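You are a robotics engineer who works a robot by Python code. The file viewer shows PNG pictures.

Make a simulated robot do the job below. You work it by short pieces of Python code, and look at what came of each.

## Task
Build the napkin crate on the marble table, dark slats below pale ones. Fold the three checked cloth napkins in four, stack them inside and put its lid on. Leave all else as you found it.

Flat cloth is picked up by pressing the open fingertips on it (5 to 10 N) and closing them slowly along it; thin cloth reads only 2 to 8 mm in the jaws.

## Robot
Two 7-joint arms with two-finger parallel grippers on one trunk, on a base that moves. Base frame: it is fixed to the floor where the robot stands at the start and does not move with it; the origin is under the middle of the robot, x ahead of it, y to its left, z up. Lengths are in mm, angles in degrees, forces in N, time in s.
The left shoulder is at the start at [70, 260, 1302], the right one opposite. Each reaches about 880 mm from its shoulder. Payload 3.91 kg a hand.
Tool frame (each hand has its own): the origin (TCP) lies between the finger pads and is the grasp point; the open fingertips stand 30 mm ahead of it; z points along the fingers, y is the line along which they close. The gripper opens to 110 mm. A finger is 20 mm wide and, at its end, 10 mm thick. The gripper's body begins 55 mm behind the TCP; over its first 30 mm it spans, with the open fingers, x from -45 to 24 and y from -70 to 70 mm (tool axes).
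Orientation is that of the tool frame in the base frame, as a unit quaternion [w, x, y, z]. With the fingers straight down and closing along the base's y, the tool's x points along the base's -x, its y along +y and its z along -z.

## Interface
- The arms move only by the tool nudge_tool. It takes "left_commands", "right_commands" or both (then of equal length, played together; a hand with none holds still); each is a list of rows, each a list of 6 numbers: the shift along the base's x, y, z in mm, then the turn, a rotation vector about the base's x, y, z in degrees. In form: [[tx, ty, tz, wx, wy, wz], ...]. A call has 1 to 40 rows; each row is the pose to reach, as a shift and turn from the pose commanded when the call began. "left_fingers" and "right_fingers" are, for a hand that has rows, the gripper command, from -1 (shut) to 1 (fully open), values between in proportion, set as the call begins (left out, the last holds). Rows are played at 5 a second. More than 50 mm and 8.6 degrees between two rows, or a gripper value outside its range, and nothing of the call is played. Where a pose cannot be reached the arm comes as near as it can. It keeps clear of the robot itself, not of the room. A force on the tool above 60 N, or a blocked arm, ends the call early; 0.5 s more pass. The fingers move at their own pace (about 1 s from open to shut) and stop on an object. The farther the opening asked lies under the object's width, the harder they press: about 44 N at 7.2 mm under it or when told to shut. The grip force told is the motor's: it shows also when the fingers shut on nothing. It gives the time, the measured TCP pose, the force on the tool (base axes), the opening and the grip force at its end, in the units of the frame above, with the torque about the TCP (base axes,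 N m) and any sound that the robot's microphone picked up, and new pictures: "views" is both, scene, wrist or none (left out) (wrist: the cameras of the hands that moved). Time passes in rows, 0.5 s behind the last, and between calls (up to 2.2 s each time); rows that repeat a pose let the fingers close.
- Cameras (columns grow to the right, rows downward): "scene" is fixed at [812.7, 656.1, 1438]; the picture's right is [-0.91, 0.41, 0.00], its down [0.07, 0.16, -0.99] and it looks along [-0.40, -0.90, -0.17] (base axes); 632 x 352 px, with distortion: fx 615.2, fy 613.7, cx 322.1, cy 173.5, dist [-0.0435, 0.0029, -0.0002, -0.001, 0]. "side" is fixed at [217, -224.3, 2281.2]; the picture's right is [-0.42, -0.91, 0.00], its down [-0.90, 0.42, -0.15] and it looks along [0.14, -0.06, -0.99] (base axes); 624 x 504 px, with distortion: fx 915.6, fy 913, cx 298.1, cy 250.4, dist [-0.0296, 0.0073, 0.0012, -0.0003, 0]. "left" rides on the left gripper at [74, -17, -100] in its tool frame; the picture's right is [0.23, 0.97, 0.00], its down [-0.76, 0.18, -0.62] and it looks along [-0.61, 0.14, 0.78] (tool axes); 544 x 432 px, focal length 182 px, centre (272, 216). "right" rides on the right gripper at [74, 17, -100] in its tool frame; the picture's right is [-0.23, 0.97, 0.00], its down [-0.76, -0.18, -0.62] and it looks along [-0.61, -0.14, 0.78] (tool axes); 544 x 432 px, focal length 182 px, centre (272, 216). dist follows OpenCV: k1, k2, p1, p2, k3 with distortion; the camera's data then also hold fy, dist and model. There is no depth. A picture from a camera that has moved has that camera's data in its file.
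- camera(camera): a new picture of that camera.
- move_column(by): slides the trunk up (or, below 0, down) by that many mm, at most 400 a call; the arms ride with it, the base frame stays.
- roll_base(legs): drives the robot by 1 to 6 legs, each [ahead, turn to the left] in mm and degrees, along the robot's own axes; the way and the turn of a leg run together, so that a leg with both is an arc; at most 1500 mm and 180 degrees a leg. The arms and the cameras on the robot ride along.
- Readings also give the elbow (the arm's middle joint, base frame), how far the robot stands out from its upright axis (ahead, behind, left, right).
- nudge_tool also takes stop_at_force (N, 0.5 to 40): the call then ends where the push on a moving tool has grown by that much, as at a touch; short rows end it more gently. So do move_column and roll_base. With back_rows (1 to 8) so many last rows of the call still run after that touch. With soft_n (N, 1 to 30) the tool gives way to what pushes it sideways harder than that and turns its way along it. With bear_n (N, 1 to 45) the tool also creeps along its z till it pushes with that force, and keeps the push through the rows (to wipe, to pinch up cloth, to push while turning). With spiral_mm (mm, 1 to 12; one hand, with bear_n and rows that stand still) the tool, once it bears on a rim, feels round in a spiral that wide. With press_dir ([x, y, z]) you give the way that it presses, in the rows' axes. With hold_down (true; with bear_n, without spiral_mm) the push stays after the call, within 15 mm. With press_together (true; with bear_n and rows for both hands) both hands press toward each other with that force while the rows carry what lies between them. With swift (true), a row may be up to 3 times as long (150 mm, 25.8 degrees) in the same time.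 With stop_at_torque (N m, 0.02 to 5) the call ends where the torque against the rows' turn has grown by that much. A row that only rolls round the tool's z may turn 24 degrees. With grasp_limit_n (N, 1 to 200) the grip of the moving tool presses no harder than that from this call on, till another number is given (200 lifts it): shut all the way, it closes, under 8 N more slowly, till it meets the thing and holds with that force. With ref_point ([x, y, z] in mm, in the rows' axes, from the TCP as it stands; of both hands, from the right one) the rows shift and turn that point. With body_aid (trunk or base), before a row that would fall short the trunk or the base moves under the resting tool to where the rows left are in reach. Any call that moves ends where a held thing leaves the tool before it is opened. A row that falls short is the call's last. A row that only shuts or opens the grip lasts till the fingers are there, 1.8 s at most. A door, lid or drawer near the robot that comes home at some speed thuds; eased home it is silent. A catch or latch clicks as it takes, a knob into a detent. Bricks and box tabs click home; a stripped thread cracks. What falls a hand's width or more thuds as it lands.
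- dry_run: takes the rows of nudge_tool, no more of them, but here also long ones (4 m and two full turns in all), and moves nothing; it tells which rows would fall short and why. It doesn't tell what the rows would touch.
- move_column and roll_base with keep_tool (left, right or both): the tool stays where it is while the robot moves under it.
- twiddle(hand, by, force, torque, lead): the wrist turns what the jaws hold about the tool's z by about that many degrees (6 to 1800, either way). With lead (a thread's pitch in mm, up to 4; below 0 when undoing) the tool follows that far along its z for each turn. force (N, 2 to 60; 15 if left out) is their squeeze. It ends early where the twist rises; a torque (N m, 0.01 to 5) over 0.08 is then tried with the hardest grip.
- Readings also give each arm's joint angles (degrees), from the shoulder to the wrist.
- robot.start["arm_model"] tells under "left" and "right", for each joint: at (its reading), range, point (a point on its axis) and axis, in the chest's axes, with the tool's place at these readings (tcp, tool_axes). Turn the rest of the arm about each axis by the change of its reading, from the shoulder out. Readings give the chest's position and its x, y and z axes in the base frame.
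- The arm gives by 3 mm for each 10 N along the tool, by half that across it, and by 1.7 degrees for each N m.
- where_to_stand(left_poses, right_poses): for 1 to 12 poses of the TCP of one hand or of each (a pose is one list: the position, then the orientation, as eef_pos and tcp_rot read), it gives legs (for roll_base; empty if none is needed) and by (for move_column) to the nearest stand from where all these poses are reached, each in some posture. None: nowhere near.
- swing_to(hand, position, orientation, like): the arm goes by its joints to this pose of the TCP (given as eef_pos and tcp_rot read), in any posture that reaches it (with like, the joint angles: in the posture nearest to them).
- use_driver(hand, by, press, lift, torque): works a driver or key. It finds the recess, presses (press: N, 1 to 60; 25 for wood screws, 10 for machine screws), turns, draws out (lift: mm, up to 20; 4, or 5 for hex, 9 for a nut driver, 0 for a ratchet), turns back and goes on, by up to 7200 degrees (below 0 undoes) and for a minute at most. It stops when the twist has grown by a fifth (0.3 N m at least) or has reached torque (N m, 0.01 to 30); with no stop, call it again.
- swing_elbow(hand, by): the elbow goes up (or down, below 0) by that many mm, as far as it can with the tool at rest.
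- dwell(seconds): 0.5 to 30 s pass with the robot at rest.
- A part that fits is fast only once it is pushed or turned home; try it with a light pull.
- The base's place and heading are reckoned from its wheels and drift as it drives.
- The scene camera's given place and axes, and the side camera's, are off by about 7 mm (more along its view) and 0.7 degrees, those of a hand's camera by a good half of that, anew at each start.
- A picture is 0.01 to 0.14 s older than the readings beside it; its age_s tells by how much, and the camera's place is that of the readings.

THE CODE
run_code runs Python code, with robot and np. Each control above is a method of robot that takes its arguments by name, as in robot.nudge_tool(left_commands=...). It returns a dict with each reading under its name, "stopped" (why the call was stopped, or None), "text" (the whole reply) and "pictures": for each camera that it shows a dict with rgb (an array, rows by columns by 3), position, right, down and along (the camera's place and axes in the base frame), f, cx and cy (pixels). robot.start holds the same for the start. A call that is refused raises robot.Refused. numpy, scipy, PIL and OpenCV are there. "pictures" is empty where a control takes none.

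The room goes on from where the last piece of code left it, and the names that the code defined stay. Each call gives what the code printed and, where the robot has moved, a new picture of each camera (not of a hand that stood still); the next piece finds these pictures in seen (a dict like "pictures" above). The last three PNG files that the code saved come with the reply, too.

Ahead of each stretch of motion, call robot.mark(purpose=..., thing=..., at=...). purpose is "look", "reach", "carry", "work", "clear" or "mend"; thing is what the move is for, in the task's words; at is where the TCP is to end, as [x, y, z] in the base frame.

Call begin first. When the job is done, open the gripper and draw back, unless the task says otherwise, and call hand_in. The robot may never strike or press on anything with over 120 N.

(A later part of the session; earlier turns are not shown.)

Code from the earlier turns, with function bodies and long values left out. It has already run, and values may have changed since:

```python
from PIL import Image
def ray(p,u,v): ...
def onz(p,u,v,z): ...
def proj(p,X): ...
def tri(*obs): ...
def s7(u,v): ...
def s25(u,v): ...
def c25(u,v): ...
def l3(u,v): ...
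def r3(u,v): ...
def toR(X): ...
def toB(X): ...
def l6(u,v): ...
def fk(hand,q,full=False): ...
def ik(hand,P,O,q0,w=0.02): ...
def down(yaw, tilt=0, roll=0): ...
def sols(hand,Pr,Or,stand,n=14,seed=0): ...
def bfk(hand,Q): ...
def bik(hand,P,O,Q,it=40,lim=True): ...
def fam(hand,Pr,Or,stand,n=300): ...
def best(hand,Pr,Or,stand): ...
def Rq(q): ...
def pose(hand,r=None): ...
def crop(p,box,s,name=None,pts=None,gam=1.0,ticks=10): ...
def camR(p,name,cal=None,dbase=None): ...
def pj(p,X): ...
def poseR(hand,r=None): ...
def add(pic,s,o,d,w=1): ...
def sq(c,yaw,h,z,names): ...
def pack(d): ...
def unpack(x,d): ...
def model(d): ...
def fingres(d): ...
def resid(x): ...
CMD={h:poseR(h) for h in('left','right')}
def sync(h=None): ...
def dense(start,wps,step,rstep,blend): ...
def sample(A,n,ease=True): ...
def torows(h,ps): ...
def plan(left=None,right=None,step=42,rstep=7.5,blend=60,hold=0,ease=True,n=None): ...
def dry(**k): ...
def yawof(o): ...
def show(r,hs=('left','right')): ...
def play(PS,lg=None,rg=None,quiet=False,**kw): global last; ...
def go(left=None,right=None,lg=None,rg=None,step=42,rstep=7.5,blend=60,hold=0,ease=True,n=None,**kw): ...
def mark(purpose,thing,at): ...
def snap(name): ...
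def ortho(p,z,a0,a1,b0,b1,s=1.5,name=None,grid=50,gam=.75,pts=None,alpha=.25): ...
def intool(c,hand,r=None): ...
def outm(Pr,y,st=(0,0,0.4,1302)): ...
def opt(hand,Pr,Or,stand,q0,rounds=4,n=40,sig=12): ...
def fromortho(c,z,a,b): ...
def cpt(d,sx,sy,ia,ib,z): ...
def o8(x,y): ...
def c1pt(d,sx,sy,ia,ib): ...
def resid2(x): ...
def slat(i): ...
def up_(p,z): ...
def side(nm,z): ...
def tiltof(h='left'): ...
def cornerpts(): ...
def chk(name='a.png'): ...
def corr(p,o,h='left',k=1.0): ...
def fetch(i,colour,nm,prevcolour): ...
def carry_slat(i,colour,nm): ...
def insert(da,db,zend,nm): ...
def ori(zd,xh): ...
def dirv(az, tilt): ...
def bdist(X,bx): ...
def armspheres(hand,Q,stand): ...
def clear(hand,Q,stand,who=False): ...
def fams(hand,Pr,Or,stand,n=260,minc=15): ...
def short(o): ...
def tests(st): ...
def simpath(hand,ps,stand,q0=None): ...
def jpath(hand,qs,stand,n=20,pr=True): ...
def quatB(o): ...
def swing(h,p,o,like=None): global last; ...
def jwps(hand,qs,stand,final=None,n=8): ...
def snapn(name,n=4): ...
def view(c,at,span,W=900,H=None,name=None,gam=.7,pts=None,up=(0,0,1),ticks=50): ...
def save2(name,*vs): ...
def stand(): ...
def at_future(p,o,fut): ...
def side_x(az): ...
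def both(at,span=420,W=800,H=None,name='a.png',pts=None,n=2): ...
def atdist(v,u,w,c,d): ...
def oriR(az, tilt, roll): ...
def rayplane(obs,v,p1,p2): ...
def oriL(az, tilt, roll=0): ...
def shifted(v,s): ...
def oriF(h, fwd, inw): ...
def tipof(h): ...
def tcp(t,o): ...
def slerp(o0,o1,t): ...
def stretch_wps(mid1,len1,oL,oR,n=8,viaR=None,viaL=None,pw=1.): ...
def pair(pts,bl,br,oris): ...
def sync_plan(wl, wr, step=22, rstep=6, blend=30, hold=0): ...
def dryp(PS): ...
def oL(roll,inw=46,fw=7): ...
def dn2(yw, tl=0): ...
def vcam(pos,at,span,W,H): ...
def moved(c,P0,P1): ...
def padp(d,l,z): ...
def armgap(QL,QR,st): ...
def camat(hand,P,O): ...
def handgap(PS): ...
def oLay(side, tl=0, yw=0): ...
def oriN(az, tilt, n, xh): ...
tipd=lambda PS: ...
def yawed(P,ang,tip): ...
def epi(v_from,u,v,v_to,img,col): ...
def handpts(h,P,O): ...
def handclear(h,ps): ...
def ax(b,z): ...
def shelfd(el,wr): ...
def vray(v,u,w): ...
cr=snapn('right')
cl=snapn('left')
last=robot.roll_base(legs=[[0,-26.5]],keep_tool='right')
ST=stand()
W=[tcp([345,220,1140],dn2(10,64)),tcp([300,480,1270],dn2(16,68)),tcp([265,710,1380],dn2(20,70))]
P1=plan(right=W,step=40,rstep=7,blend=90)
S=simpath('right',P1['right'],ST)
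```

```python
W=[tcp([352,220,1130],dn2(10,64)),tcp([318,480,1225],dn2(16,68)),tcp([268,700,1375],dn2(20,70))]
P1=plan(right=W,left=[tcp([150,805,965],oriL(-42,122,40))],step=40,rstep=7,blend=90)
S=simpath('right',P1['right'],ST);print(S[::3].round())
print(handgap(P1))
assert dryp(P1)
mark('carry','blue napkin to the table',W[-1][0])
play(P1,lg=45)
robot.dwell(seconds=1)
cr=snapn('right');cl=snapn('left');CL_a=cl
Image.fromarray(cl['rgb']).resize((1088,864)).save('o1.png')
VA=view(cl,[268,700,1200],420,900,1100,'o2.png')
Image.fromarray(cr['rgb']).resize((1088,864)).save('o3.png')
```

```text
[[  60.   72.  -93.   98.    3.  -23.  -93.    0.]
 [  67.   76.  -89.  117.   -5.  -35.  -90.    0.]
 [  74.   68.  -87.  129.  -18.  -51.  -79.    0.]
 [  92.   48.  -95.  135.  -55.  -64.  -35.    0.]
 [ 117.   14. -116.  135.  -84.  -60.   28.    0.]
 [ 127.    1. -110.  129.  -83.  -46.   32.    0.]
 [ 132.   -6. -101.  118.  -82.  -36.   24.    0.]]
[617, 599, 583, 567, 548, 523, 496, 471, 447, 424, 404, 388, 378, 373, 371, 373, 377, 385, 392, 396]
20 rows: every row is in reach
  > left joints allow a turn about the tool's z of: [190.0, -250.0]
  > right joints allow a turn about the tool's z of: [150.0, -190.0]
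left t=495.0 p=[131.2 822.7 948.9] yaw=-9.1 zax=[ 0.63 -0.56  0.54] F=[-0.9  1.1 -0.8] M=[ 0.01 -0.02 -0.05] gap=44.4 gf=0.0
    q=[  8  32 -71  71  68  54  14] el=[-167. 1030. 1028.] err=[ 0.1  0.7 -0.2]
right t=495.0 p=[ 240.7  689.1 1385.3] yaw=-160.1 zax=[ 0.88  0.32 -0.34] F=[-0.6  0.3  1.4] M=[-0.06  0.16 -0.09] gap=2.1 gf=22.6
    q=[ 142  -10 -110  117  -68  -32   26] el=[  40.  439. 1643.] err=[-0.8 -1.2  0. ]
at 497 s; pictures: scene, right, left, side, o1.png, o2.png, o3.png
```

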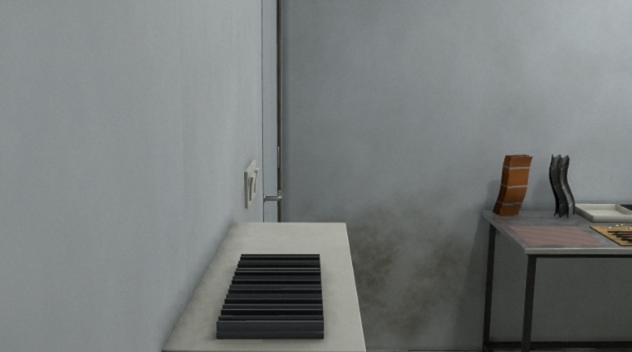

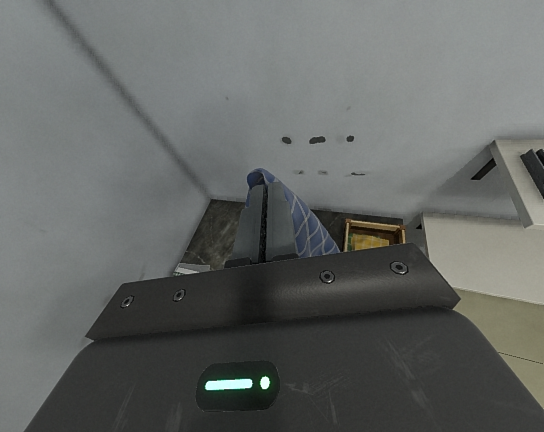

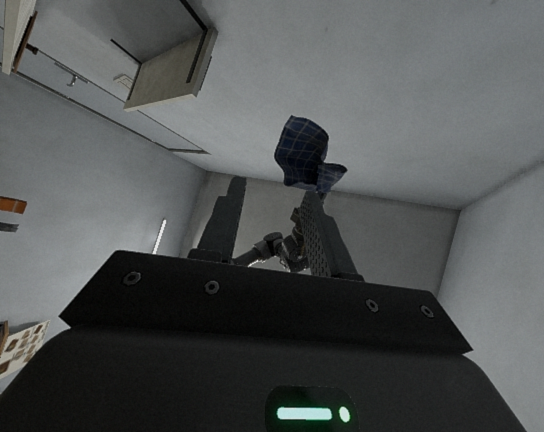

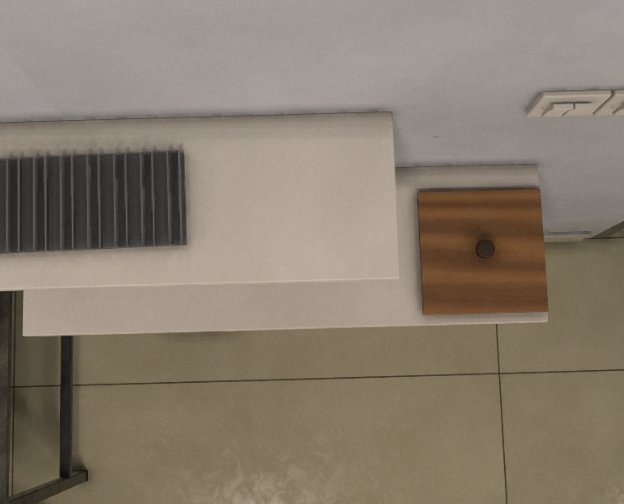

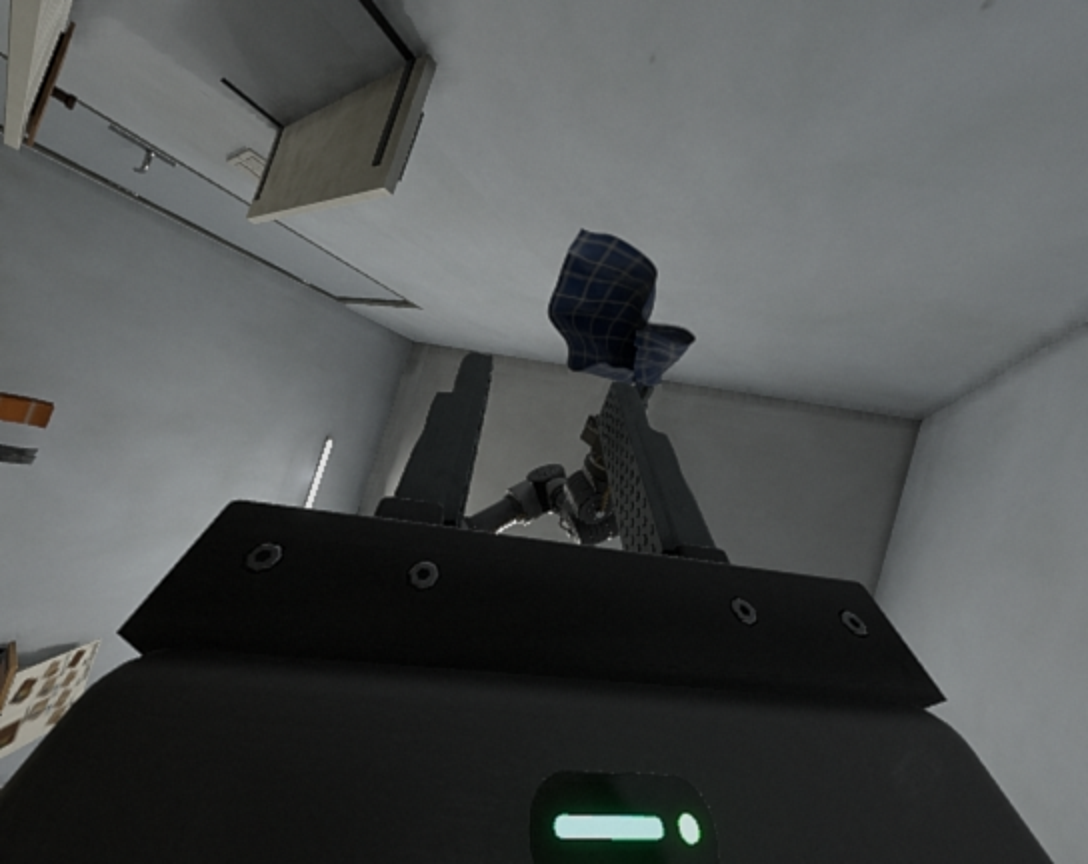

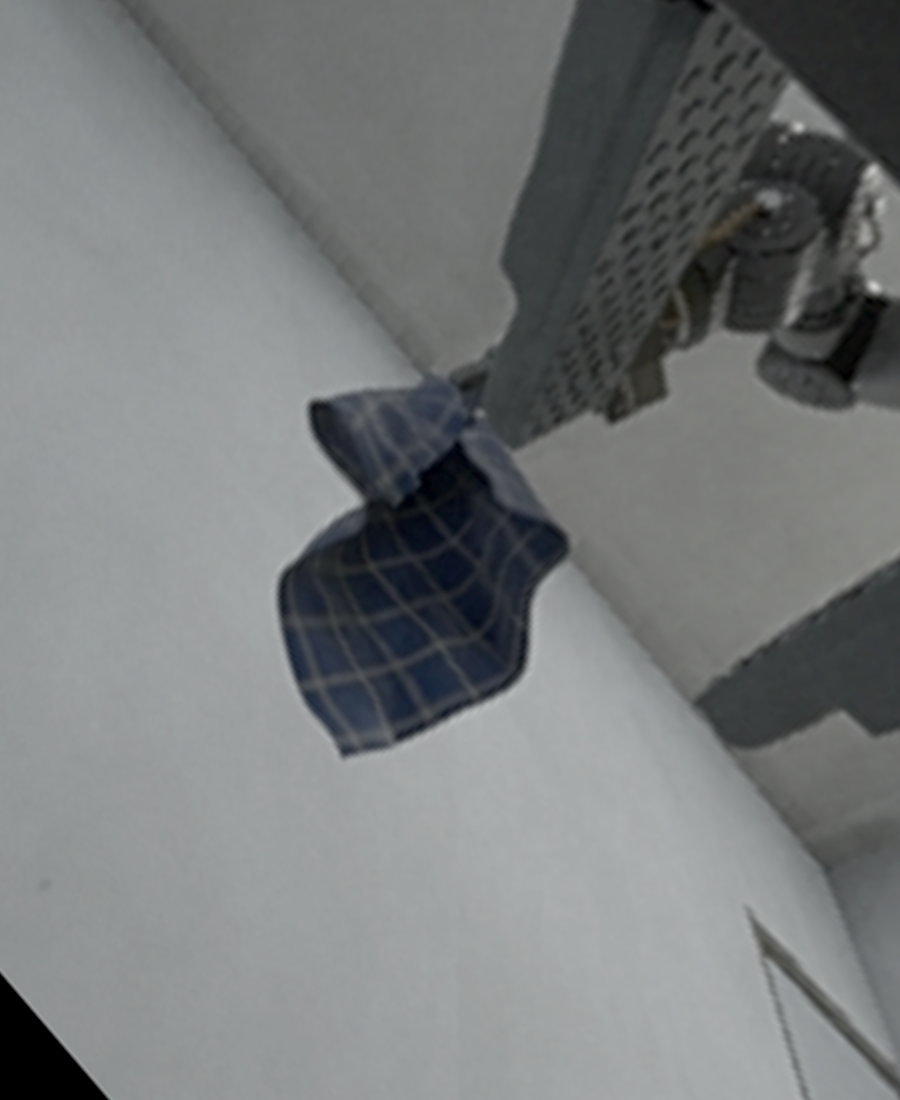

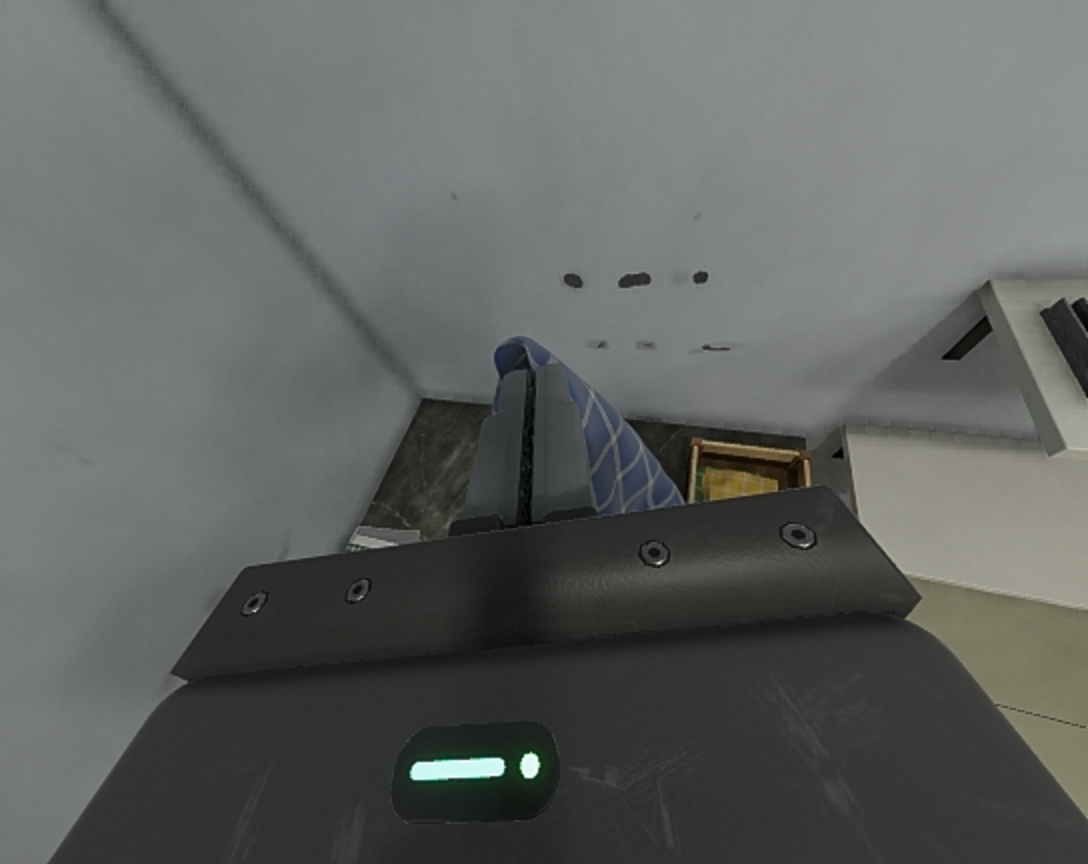

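```python
T=tipof('right');print(T,VA['position'])
def onray(v,u,w,T,Ls):
    d=vray(v,u,w);out=[]
    for L in Ls:
        m=v['position']-T;B=m@d;C=m@m-L*L;D=B*B-C
        out.append((v['position']+d*(-B-np.sqrt(max(D,0)))).round())
    return out
print('c3',onray(VA,343,757,T,(280,300,320)))
print('c4',onray(VA,395,503,T,(220,240,255)))
print('c2?',onray(VA,510,510,T,(170,190,205)))
VA2=view(cl,[290,690,1170],260,1100,1200,'o2.png',gam=.5)
```

```text
[ 268.  700. 1375.] [125.72 885.88 847.05]
c3 [array([ 321.,  701., 1100.]), array([ 303.,  717., 1078.]), array([ 288.,  732., 1057.])]
c4 [array([ 256.,  752., 1161.]), array([ 249.,  759., 1143.]), array([ 243.,  765., 1130.])]
c2? [array([ 236.,  696., 1208.]), array([ 230.,  707., 1189.]), array([ 226.,  714., 1175.])]
at 497 s; pictures: o2.png
```

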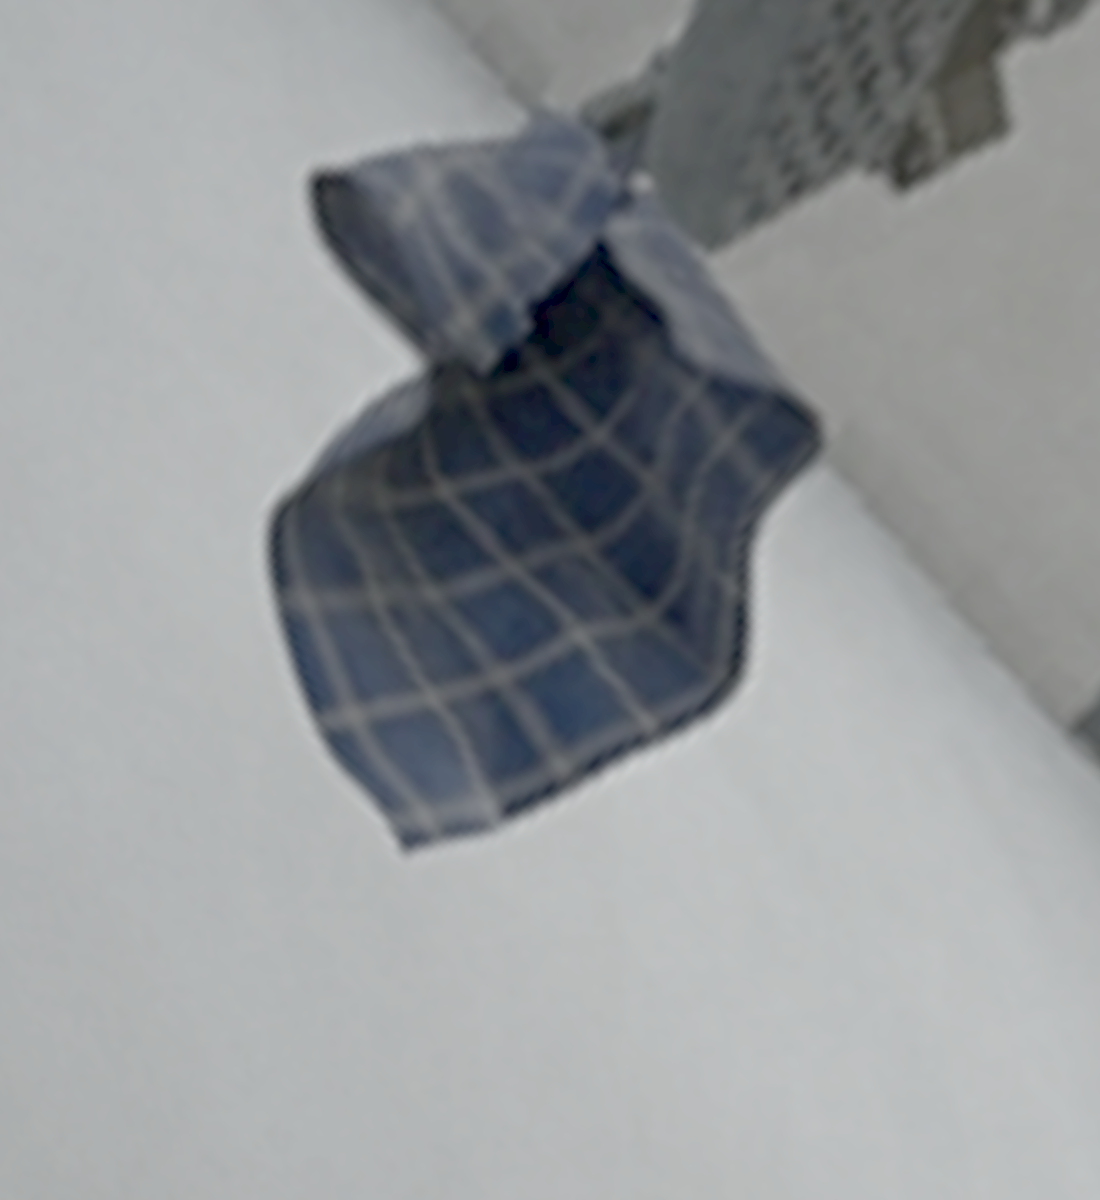

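```python
PR0=poseR('right')
WR=[tcp([250,700,1400],dn2(58,70))];WL=[tcp([238,800,1035],oriL(-60,130,90))]
P1=plan(right=WR,left=WL,step=20,rstep=4.5)
for h in P1:
    S=simpath(h,P1[h],ST);print(S[::4].round());print(clear(h,S[:,:7],ST,who=True))
print(min(handgap(P1)))
assert dryp(P1)
mark('reach','lowest corner of the blue napkin',tcp([285,722,1125],oriL(-60,135,90))[0])
play(P1,lg=50)
cl=snapn('left');CL_b=cl;PR1=poseR('right')
VB=view(cl,[265,720,1180],280,1000,1200,'o2.png',gam=.5)
Image.fromarray(cl['rgb']).resize((1088,864)).save('o1.png')
```

```text
[[  9.  33. -71.  72.  67.  54.  16.   0.]
 [ 12.  34. -69.  72.  60.  57.  31.   0.]
 [ 15.  33. -64.  71.  53.  62.  47.   0.]
 [ 17.  30. -57.  67.  45.  68.  63.   0.]]
{'table': 32}
[[ 142.   -9. -110.  117.  -67.  -33.   24.    0.]
 [ 138.    1. -108.  121.  -56.  -37.    6.    0.]
 [ 133.   11. -106.  122.  -43.  -36.  -16.    0.]
 [ 127.   19. -103.  122.  -31.  -29.  -36.    0.]]
{}
348
16 rows: every row is in reach
  > left joints allow a turn about the tool's z of: [280.0, -190.0]
  > right joints allow a turn about the tool's z of: [220.0, -130.0]
left t=500.6 p=[ 226.6  820.2 1016.1] yaw=-59.8 zax=[ 0.39 -0.66  0.65] F=[-1.3  1.1 -0.6] M=[0.02 0.05 0.03] gap=49.7 gf=0.1
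    q=[ 18  28 -52  66  39  72  69] el=[-101. 1013. 1036.] err=[0.1 0.3 0.4]
right t=500.6 p=[ 235.   675.  1410.6] yaw=-121.9 zax=[ 0.5   0.8  -0.34] F=[0.2 0.6 1.8] M=[-0.21  0.15 -0.05] gap=2.1 gf=22.5
    q=[ 125   22 -102  121  -26  -24  -44] el=[ 118.  231. 1560.] err=[-0.1 -1.1  0.3]
at 501 s; pictures: scene, right, left, side, o2.png, o1.png
```

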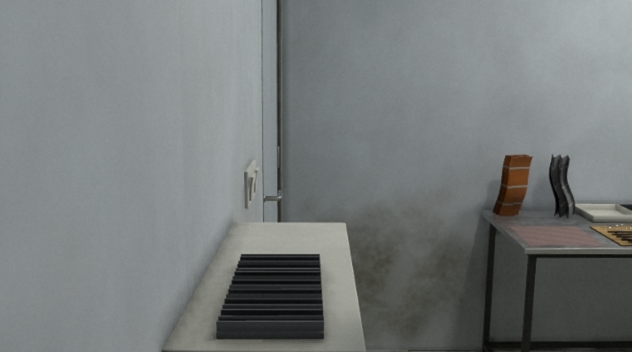

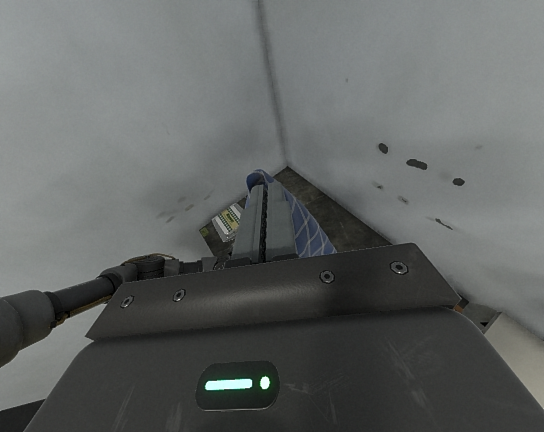

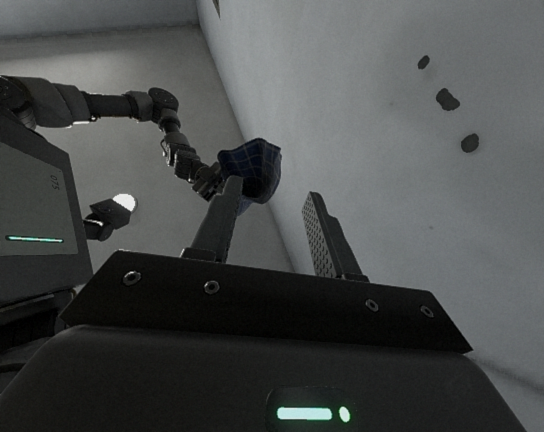

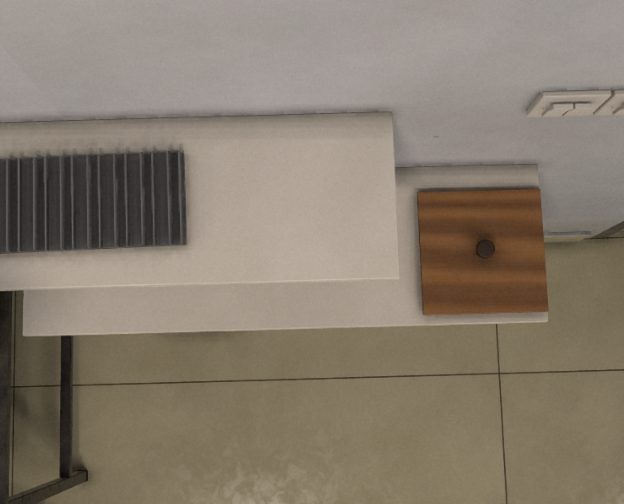

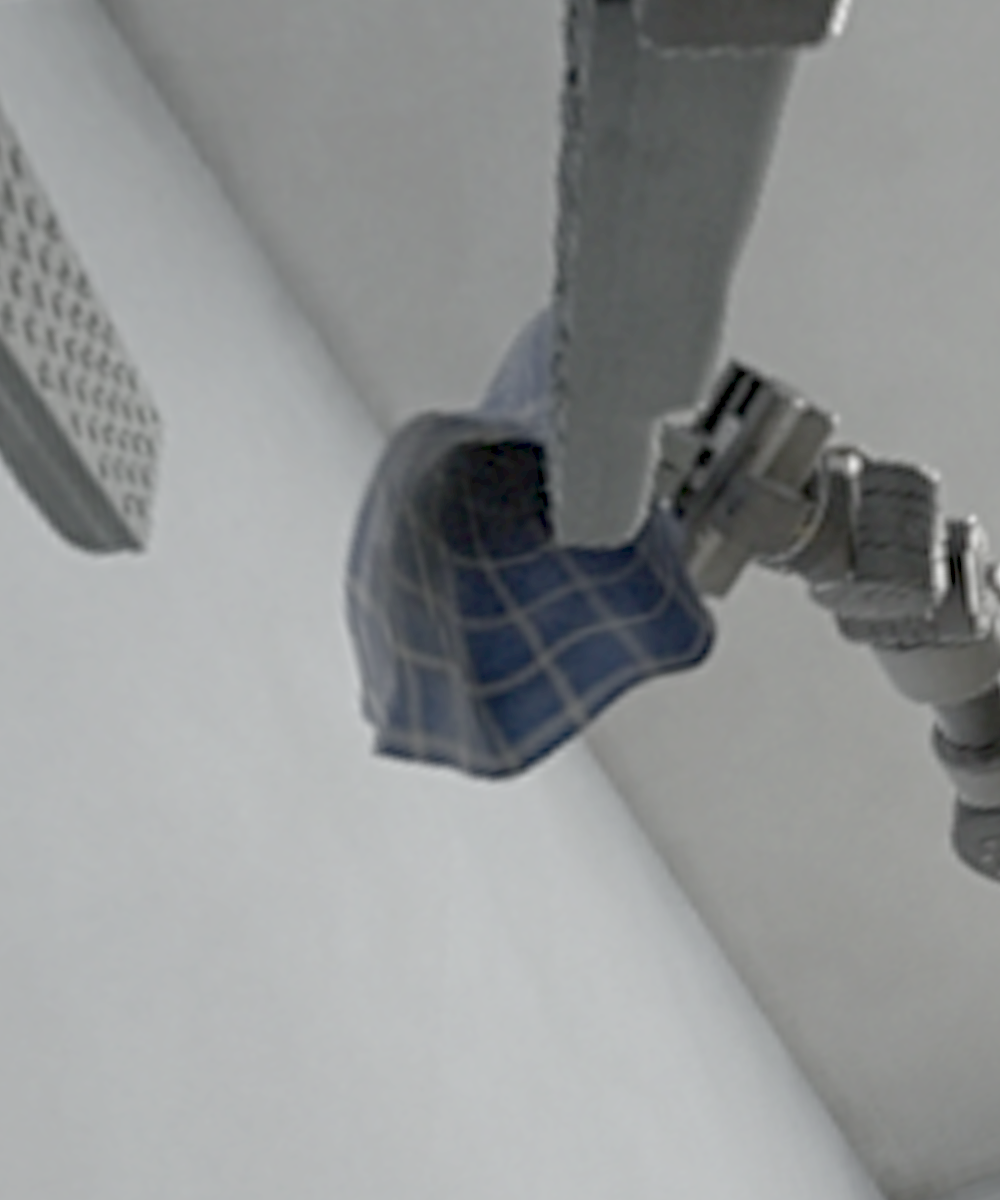

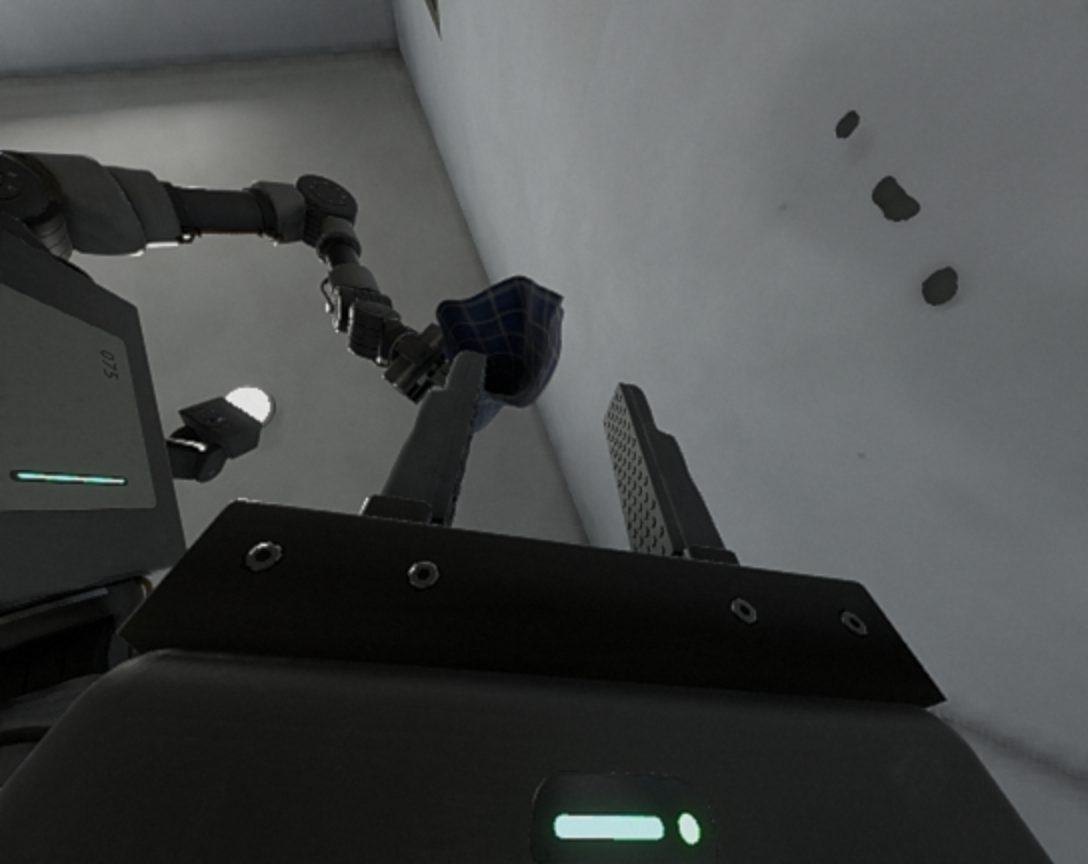

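```python
VAm=moved(VA2,PR0,PR1)
for k,(a,b) in {'c3':((403,852),(375,752)),'x10':((495,805),(421,750)),'x20':((563,770),(468,760)),'x01':((345,718),(383,650)),'x11':((435,695),(410,655)),'x02':((302,603),(358,582)),'x30':((648,722),(512,760))}.items():
    X,e=tri((VAm,*a),(VB,*b));print(k,np.round(X),np.round(e,1),np.linalg.norm(X-tipof('right')).round())
cl=snapn('left');VB2=view(cl,[280,720,1125],130,1000,1000,'o2.png',gam=.45)
```

```text
c3 [ 293.  730. 1123.] [5.4 5.4] 282.0
x10 [ 294.  712. 1143.] [3.1 3.1] 261.0
x20 [ 289.  698. 1152.] [2.9 2.9] 251.0
x01 [ 285.  744. 1149.] [8.1 8.1] 257.0
x11 [ 290.  726. 1171.] [4.3 4.3] 234.0
x02 [ 290.  754. 1187.] [12.4 12.4] 223.0
x30 [ 286.  679. 1171.] [1.2 1.2] 232.0
at 502 s; pictures: o2.png
```

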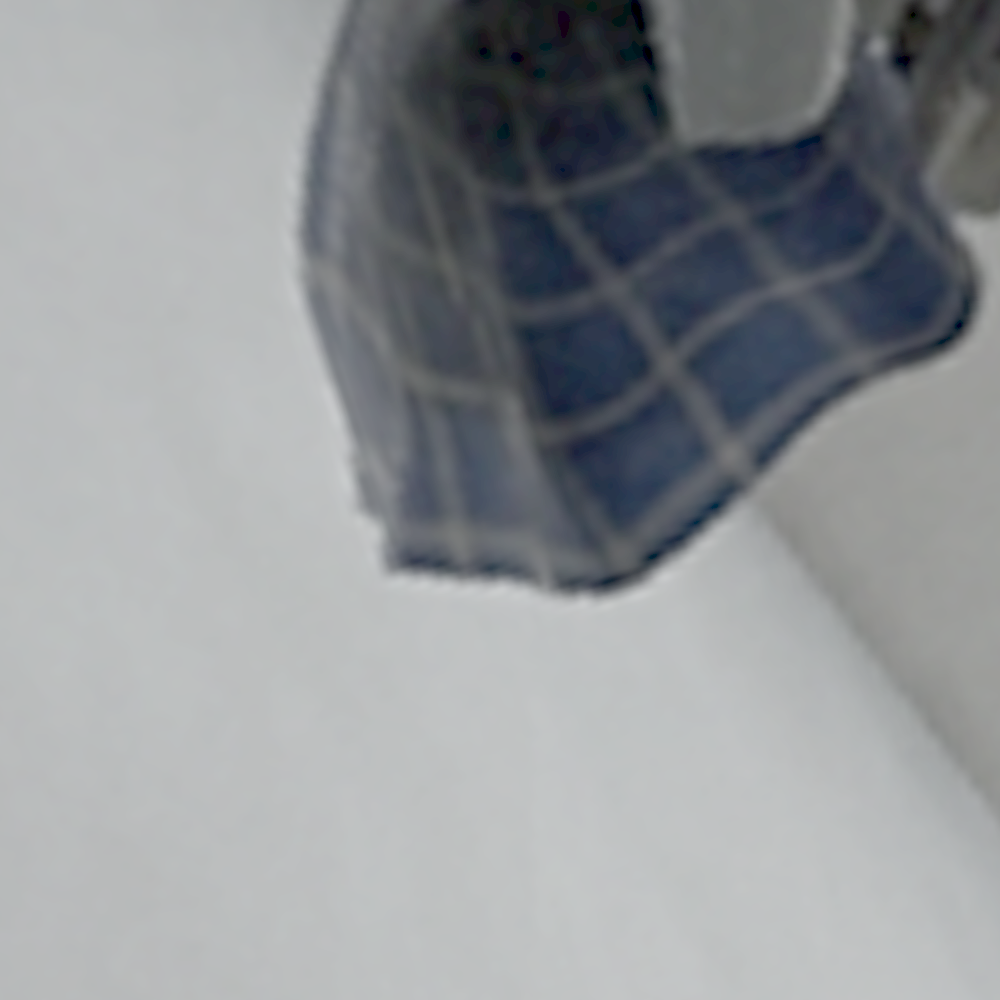

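```python
ims=[]
for i in range(3):
    c=snap('left');v=view(c,[280,720,1125],130,500,500,gam=.45);ims.append(v['img'])
Image.fromarray(np.concatenate(ims,1)).save('o1.png')
cl=snapn('left');VB2=view(cl,[280,720,1125],130,1000,1000,'o2.png',gam=.45)
```

```text
at 502 s; pictures: o1.png, o2.png
```

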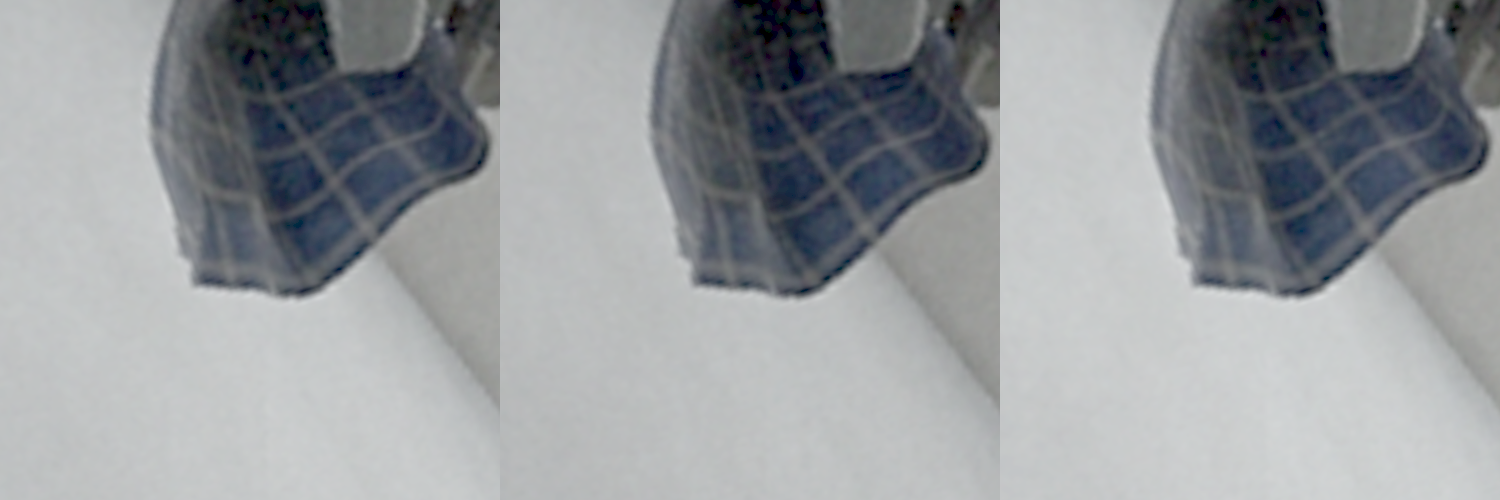

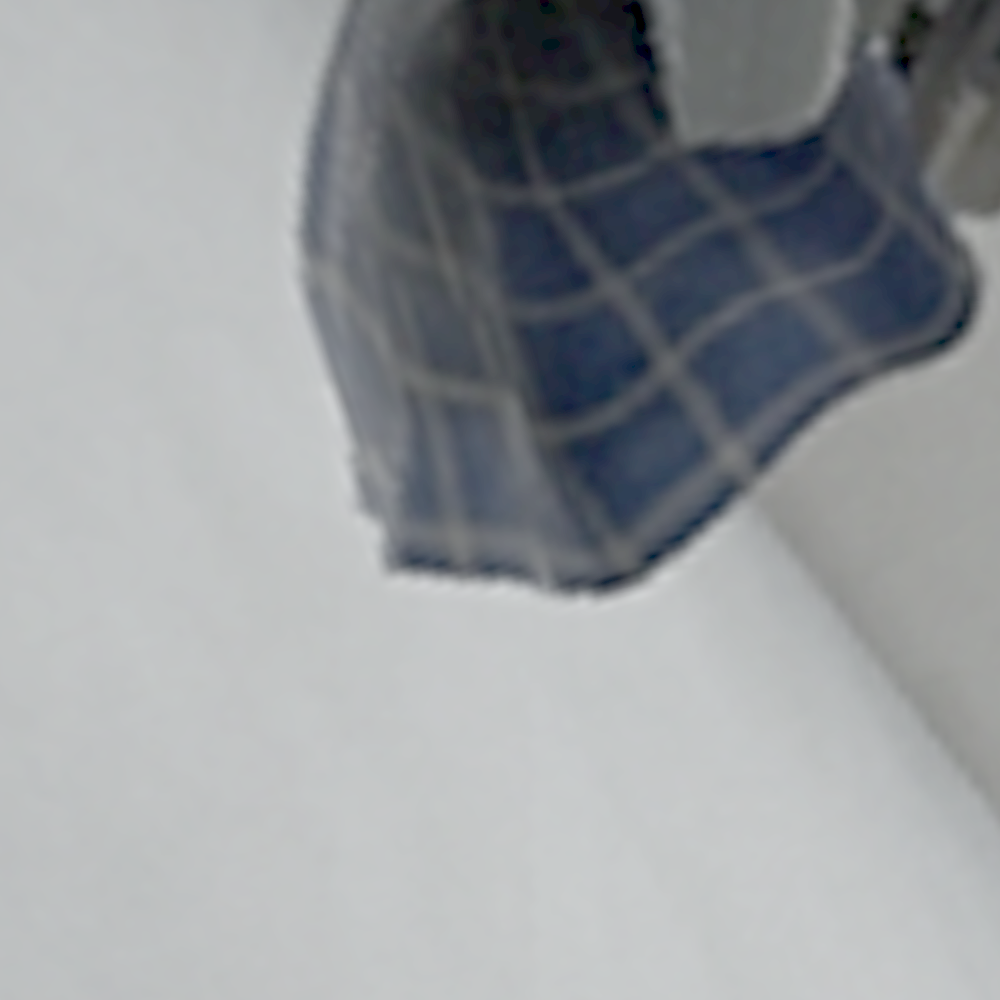

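```python
oL=oriL(-70,135,90)
WL=[tcp([281,753,1092],oL)]
P1=plan(left=WL,step=20,rstep=4.5);S=simpath('left',P1['left'],ST);print(S[-1].round())
assert dryp(P1)
play(P1)
cl=snapn('left');VC=view(cl,[280,720,1135],130,1000,1000,'o2.png',gam=.45)
```

```text
[ 27.  22. -52.  62.  33.  75.  74.   0.]
6 rows: every row is in reach
  > left joints allow a turn about the tool's z of: [290.0, -190.0]
left t=503.4 p=[ 273.5  772.8 1070.7] yaw=-69.6 zax=[ 0.24 -0.66  0.71] F=[-1.   0.7 -0.3] M=[0.03 0.06 0.04] gap=49.7 gf=0.1
    q=[ 27  22 -52  62  32  75  73] el=[ -42.  980. 1047.] err=[-0.3 -0.1 -0.1]
at 503 s; pictures: scene, left, side, o2.png
```

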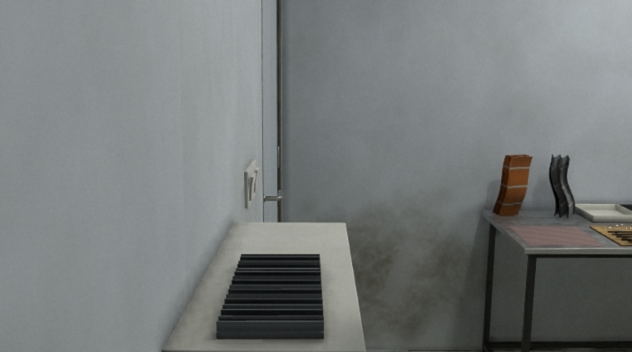

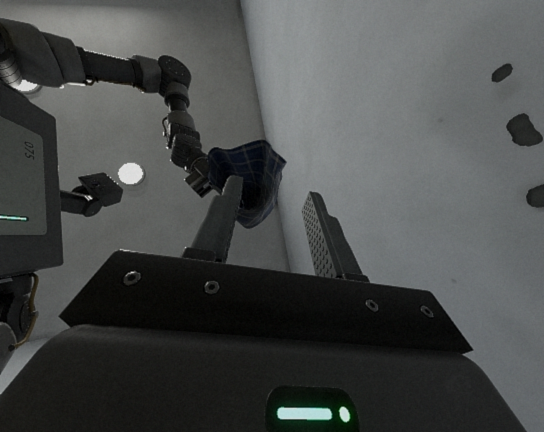

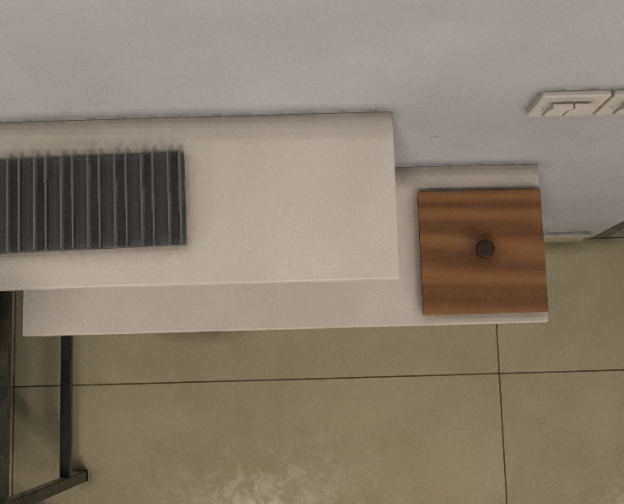

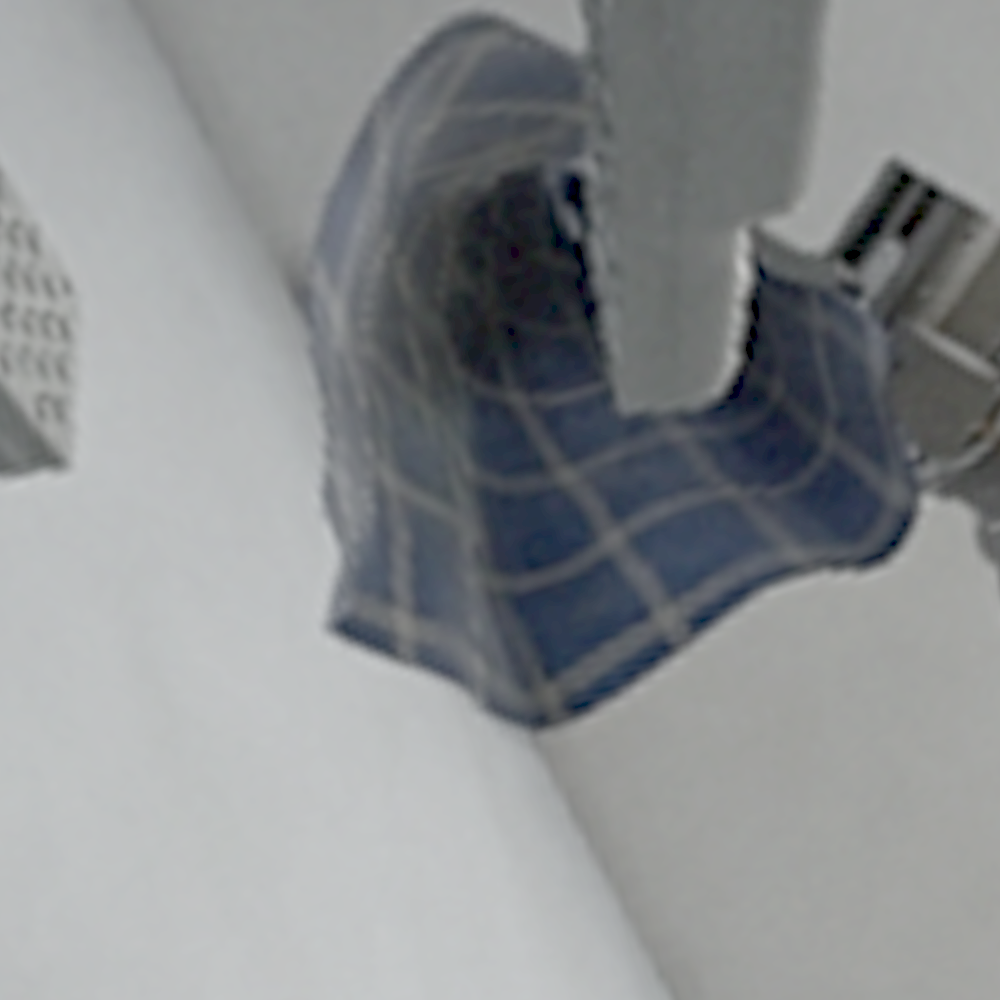

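```python
P={}
for k,(a,b) in {'c3':((388,572),(327,630)),'x10':((460,545),(405,630)),'x20':((540,555),(487,675)),'x30':((615,555),(545,700)),'x40':((735,465),(675,628)),'x11':((428,385),(395,485)),'x41':((668,372),(615,545)),'x01':((400,365),(357,470))}.items():
    X,e=tri((VB2,*a),(VC,*b));P[k]=X;print(k,np.round(X),np.round(e,1),np.linalg.norm(X-tipof('right')).round(),(oL.T@(X-tipof('left'))).round())
```

```text
c3 [ 316.  703. 1161.] [1.8 1.8] 248.0 [-7. 16. 90.]
x10 [ 311.  692. 1178.] [1.2 1.2] 230.0 [-13.   7. 109.]
x20 [ 308.  671. 1197.] [0.3 0.3] 213.0 [-13.  -3. 136.]
x30 [ 305.  650. 1220.] [0.1 0.1] 194.0 [-16. -12. 165.]
x40 [ 275.  655. 1216.] [0.4 0.4] 191.0 [-24. -39. 151.]
x11 [ 306.  708. 1203.] [1.2 1.2] 205.0 [-42.   8. 114.]
x41 [ 281.  665. 1244.] [0.2 0.2] 163.0 [-49. -30. 166.]
x01 [ 313.  710. 1215.] [2.3 2.3] 195.0 [-51.  15. 124.]
at 503 s; pictures: none, as the robot has not moved
```

```python
tg=tipof('left')+oL@np.array([-15,11,100.]);print(tg)
WL=[tcp(tg-oL[:,2]*40,oL),tcp(tg,oL)]
P1=plan(left=WL,step=20,rstep=4.5,blend=20);S=simpath('left',P1['left'],ST);print(S[-1].round())
assert dryp(P1)
play(P1)
cl=snapn('left');VD=view(cl,tg,110,1000,1000,'o2.png',gam=.45)
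```

```text
[ 311.89  700.28 1173.32]
[ 35.  23. -59.  73.  30.  59.  70.   0.]
7 rows: every row is in reach
  > left joints allow a turn about the tool's z of: [270.0, -170.0]
left t=505.1 p=[ 304.6  720.6 1152. ] yaw=-69.7 zax=[ 0.24 -0.66  0.71] F=[-0.8  0.8 -0.3] M=[0.05 0.06 0.02] gap=49.7 gf=0.1
    q=[ 35  23 -60  73  33  58  72] el=[  -2.  987. 1075.] err=[-0.   0.4 -0.1]
at 505 s; pictures: scene, left, side, o2.png
```

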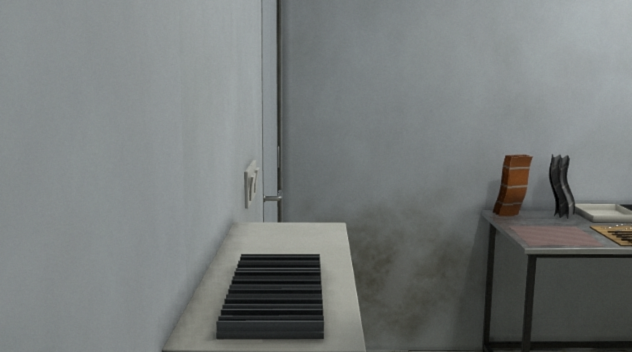

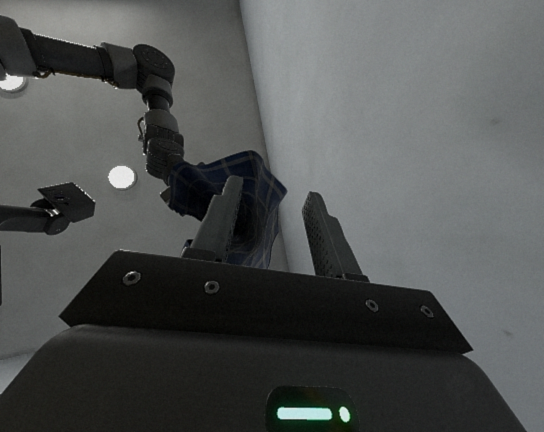

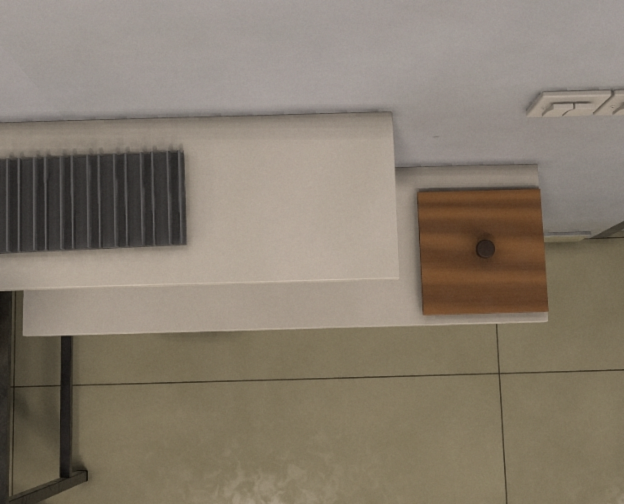

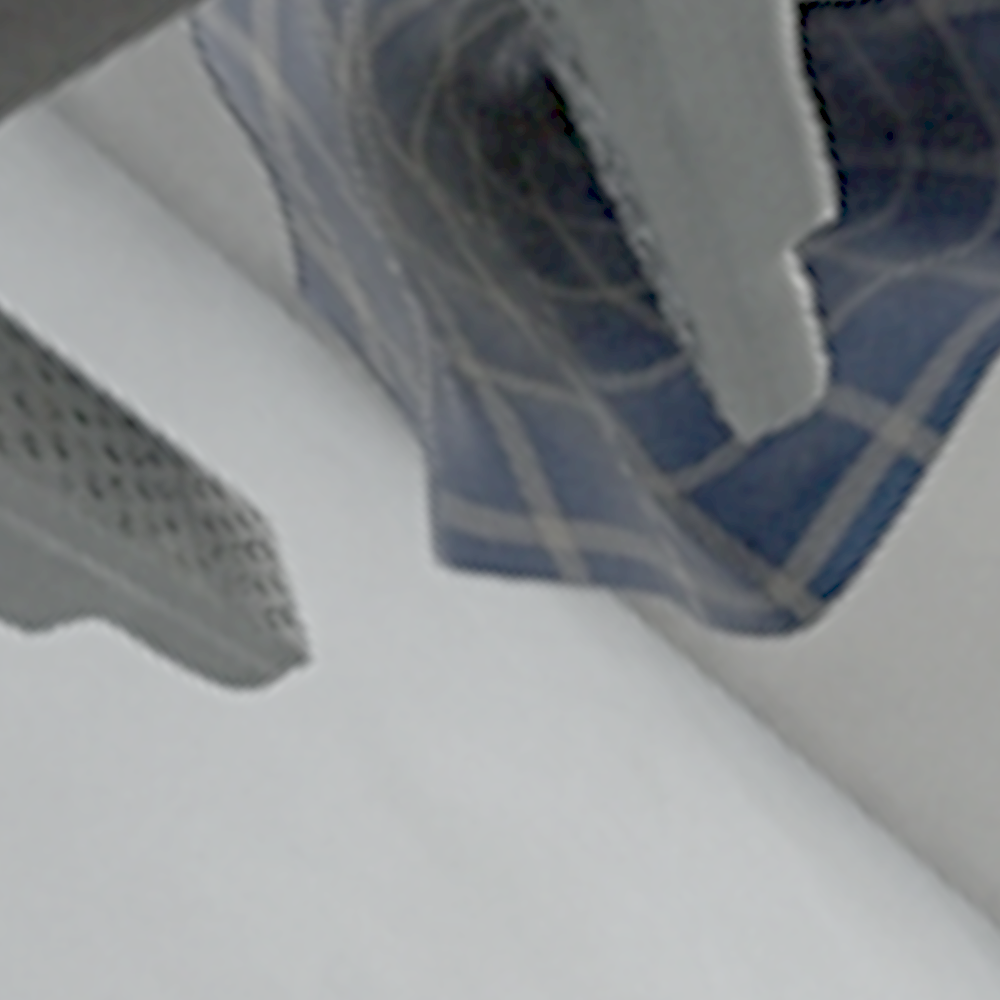

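```python
for k,(a,b,c_) in {'c3':((388,572),(327,630),(440,567)),'x10':((460,545),(405,630),(552,535)),'x30':((615,555),(545,700),(795,590)),'x40':((735,465),(675,628),(890,430)),'x11':((428,385),(395,485),(480,375))}.items():
    X,e=tri((VB2,*a),(VC,*b),(VD,*c_));P[k]=X;print(k,np.round(X),np.round(e,1),np.linalg.norm(X-tipof('right')).round(),(oL.T@(X-tipof('left'))).round())
```

```text
c3 [ 318.  702. 1165.] [2.3 1.4 1.2] 245.0 [ 7.  7. -5.]
x10 [ 312.  692. 1179.] [1.6 0.8 0.9] 230.0 [ 2. -3. 10.]
x30 [ 304.  651. 1218.] [0.7 0.6 1.3] 196.0 [ -0. -24.  63.]
x40 [ 276.  655. 1218.] [0.5 1.4 1.9] 189.0 [-10. -49.  53.]
x11 [ 307.  707. 1206.] [1.6 0.9 0.9] 202.0 [-29.  -2.  17.]
at 505 s; pictures: none, as the robot has not moved
```

```python
tg=tipof('left')+oL@np.array([-5,-1,23.]);print(tg)
mark('reach','lowest corner of the blue napkin',tcp(tg,oL)[0])
rows=sample(dense(CMD['left'],[tcp(tg,oL)],12,7,1)[0],2,False)
play({'left':rows+[rows[-1]]*6},lg=0,grasp_limit_n=25)
if last['left_finger_gap']>5: play({'left':[CMD['left']]},lg=0,grasp_limit_n=25)
cl=snapn('left');VE=view(cl,tg,110,1000,1000,'o2.png',gam=.45)
```

```text
[ 315.31  687.98 1193.12]
  > left joints allow a turn about the tool's z of: [270.0, -170.0]
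left t=507.2 p=[ 308.1  707.9 1171.7] yaw=-69.7 zax=[ 0.24 -0.66  0.71] F=[-0.9  0.9 -0.5] M=[0.04 0.06 0.04] gap=2.1 gf=2.6
    q=[ 37  23 -61  76  32  55  71] el=[   5.  987. 1082.] err=[ 0.  -0.  -0.2]
at 508 s; pictures: scene, left, side, o2.png
```

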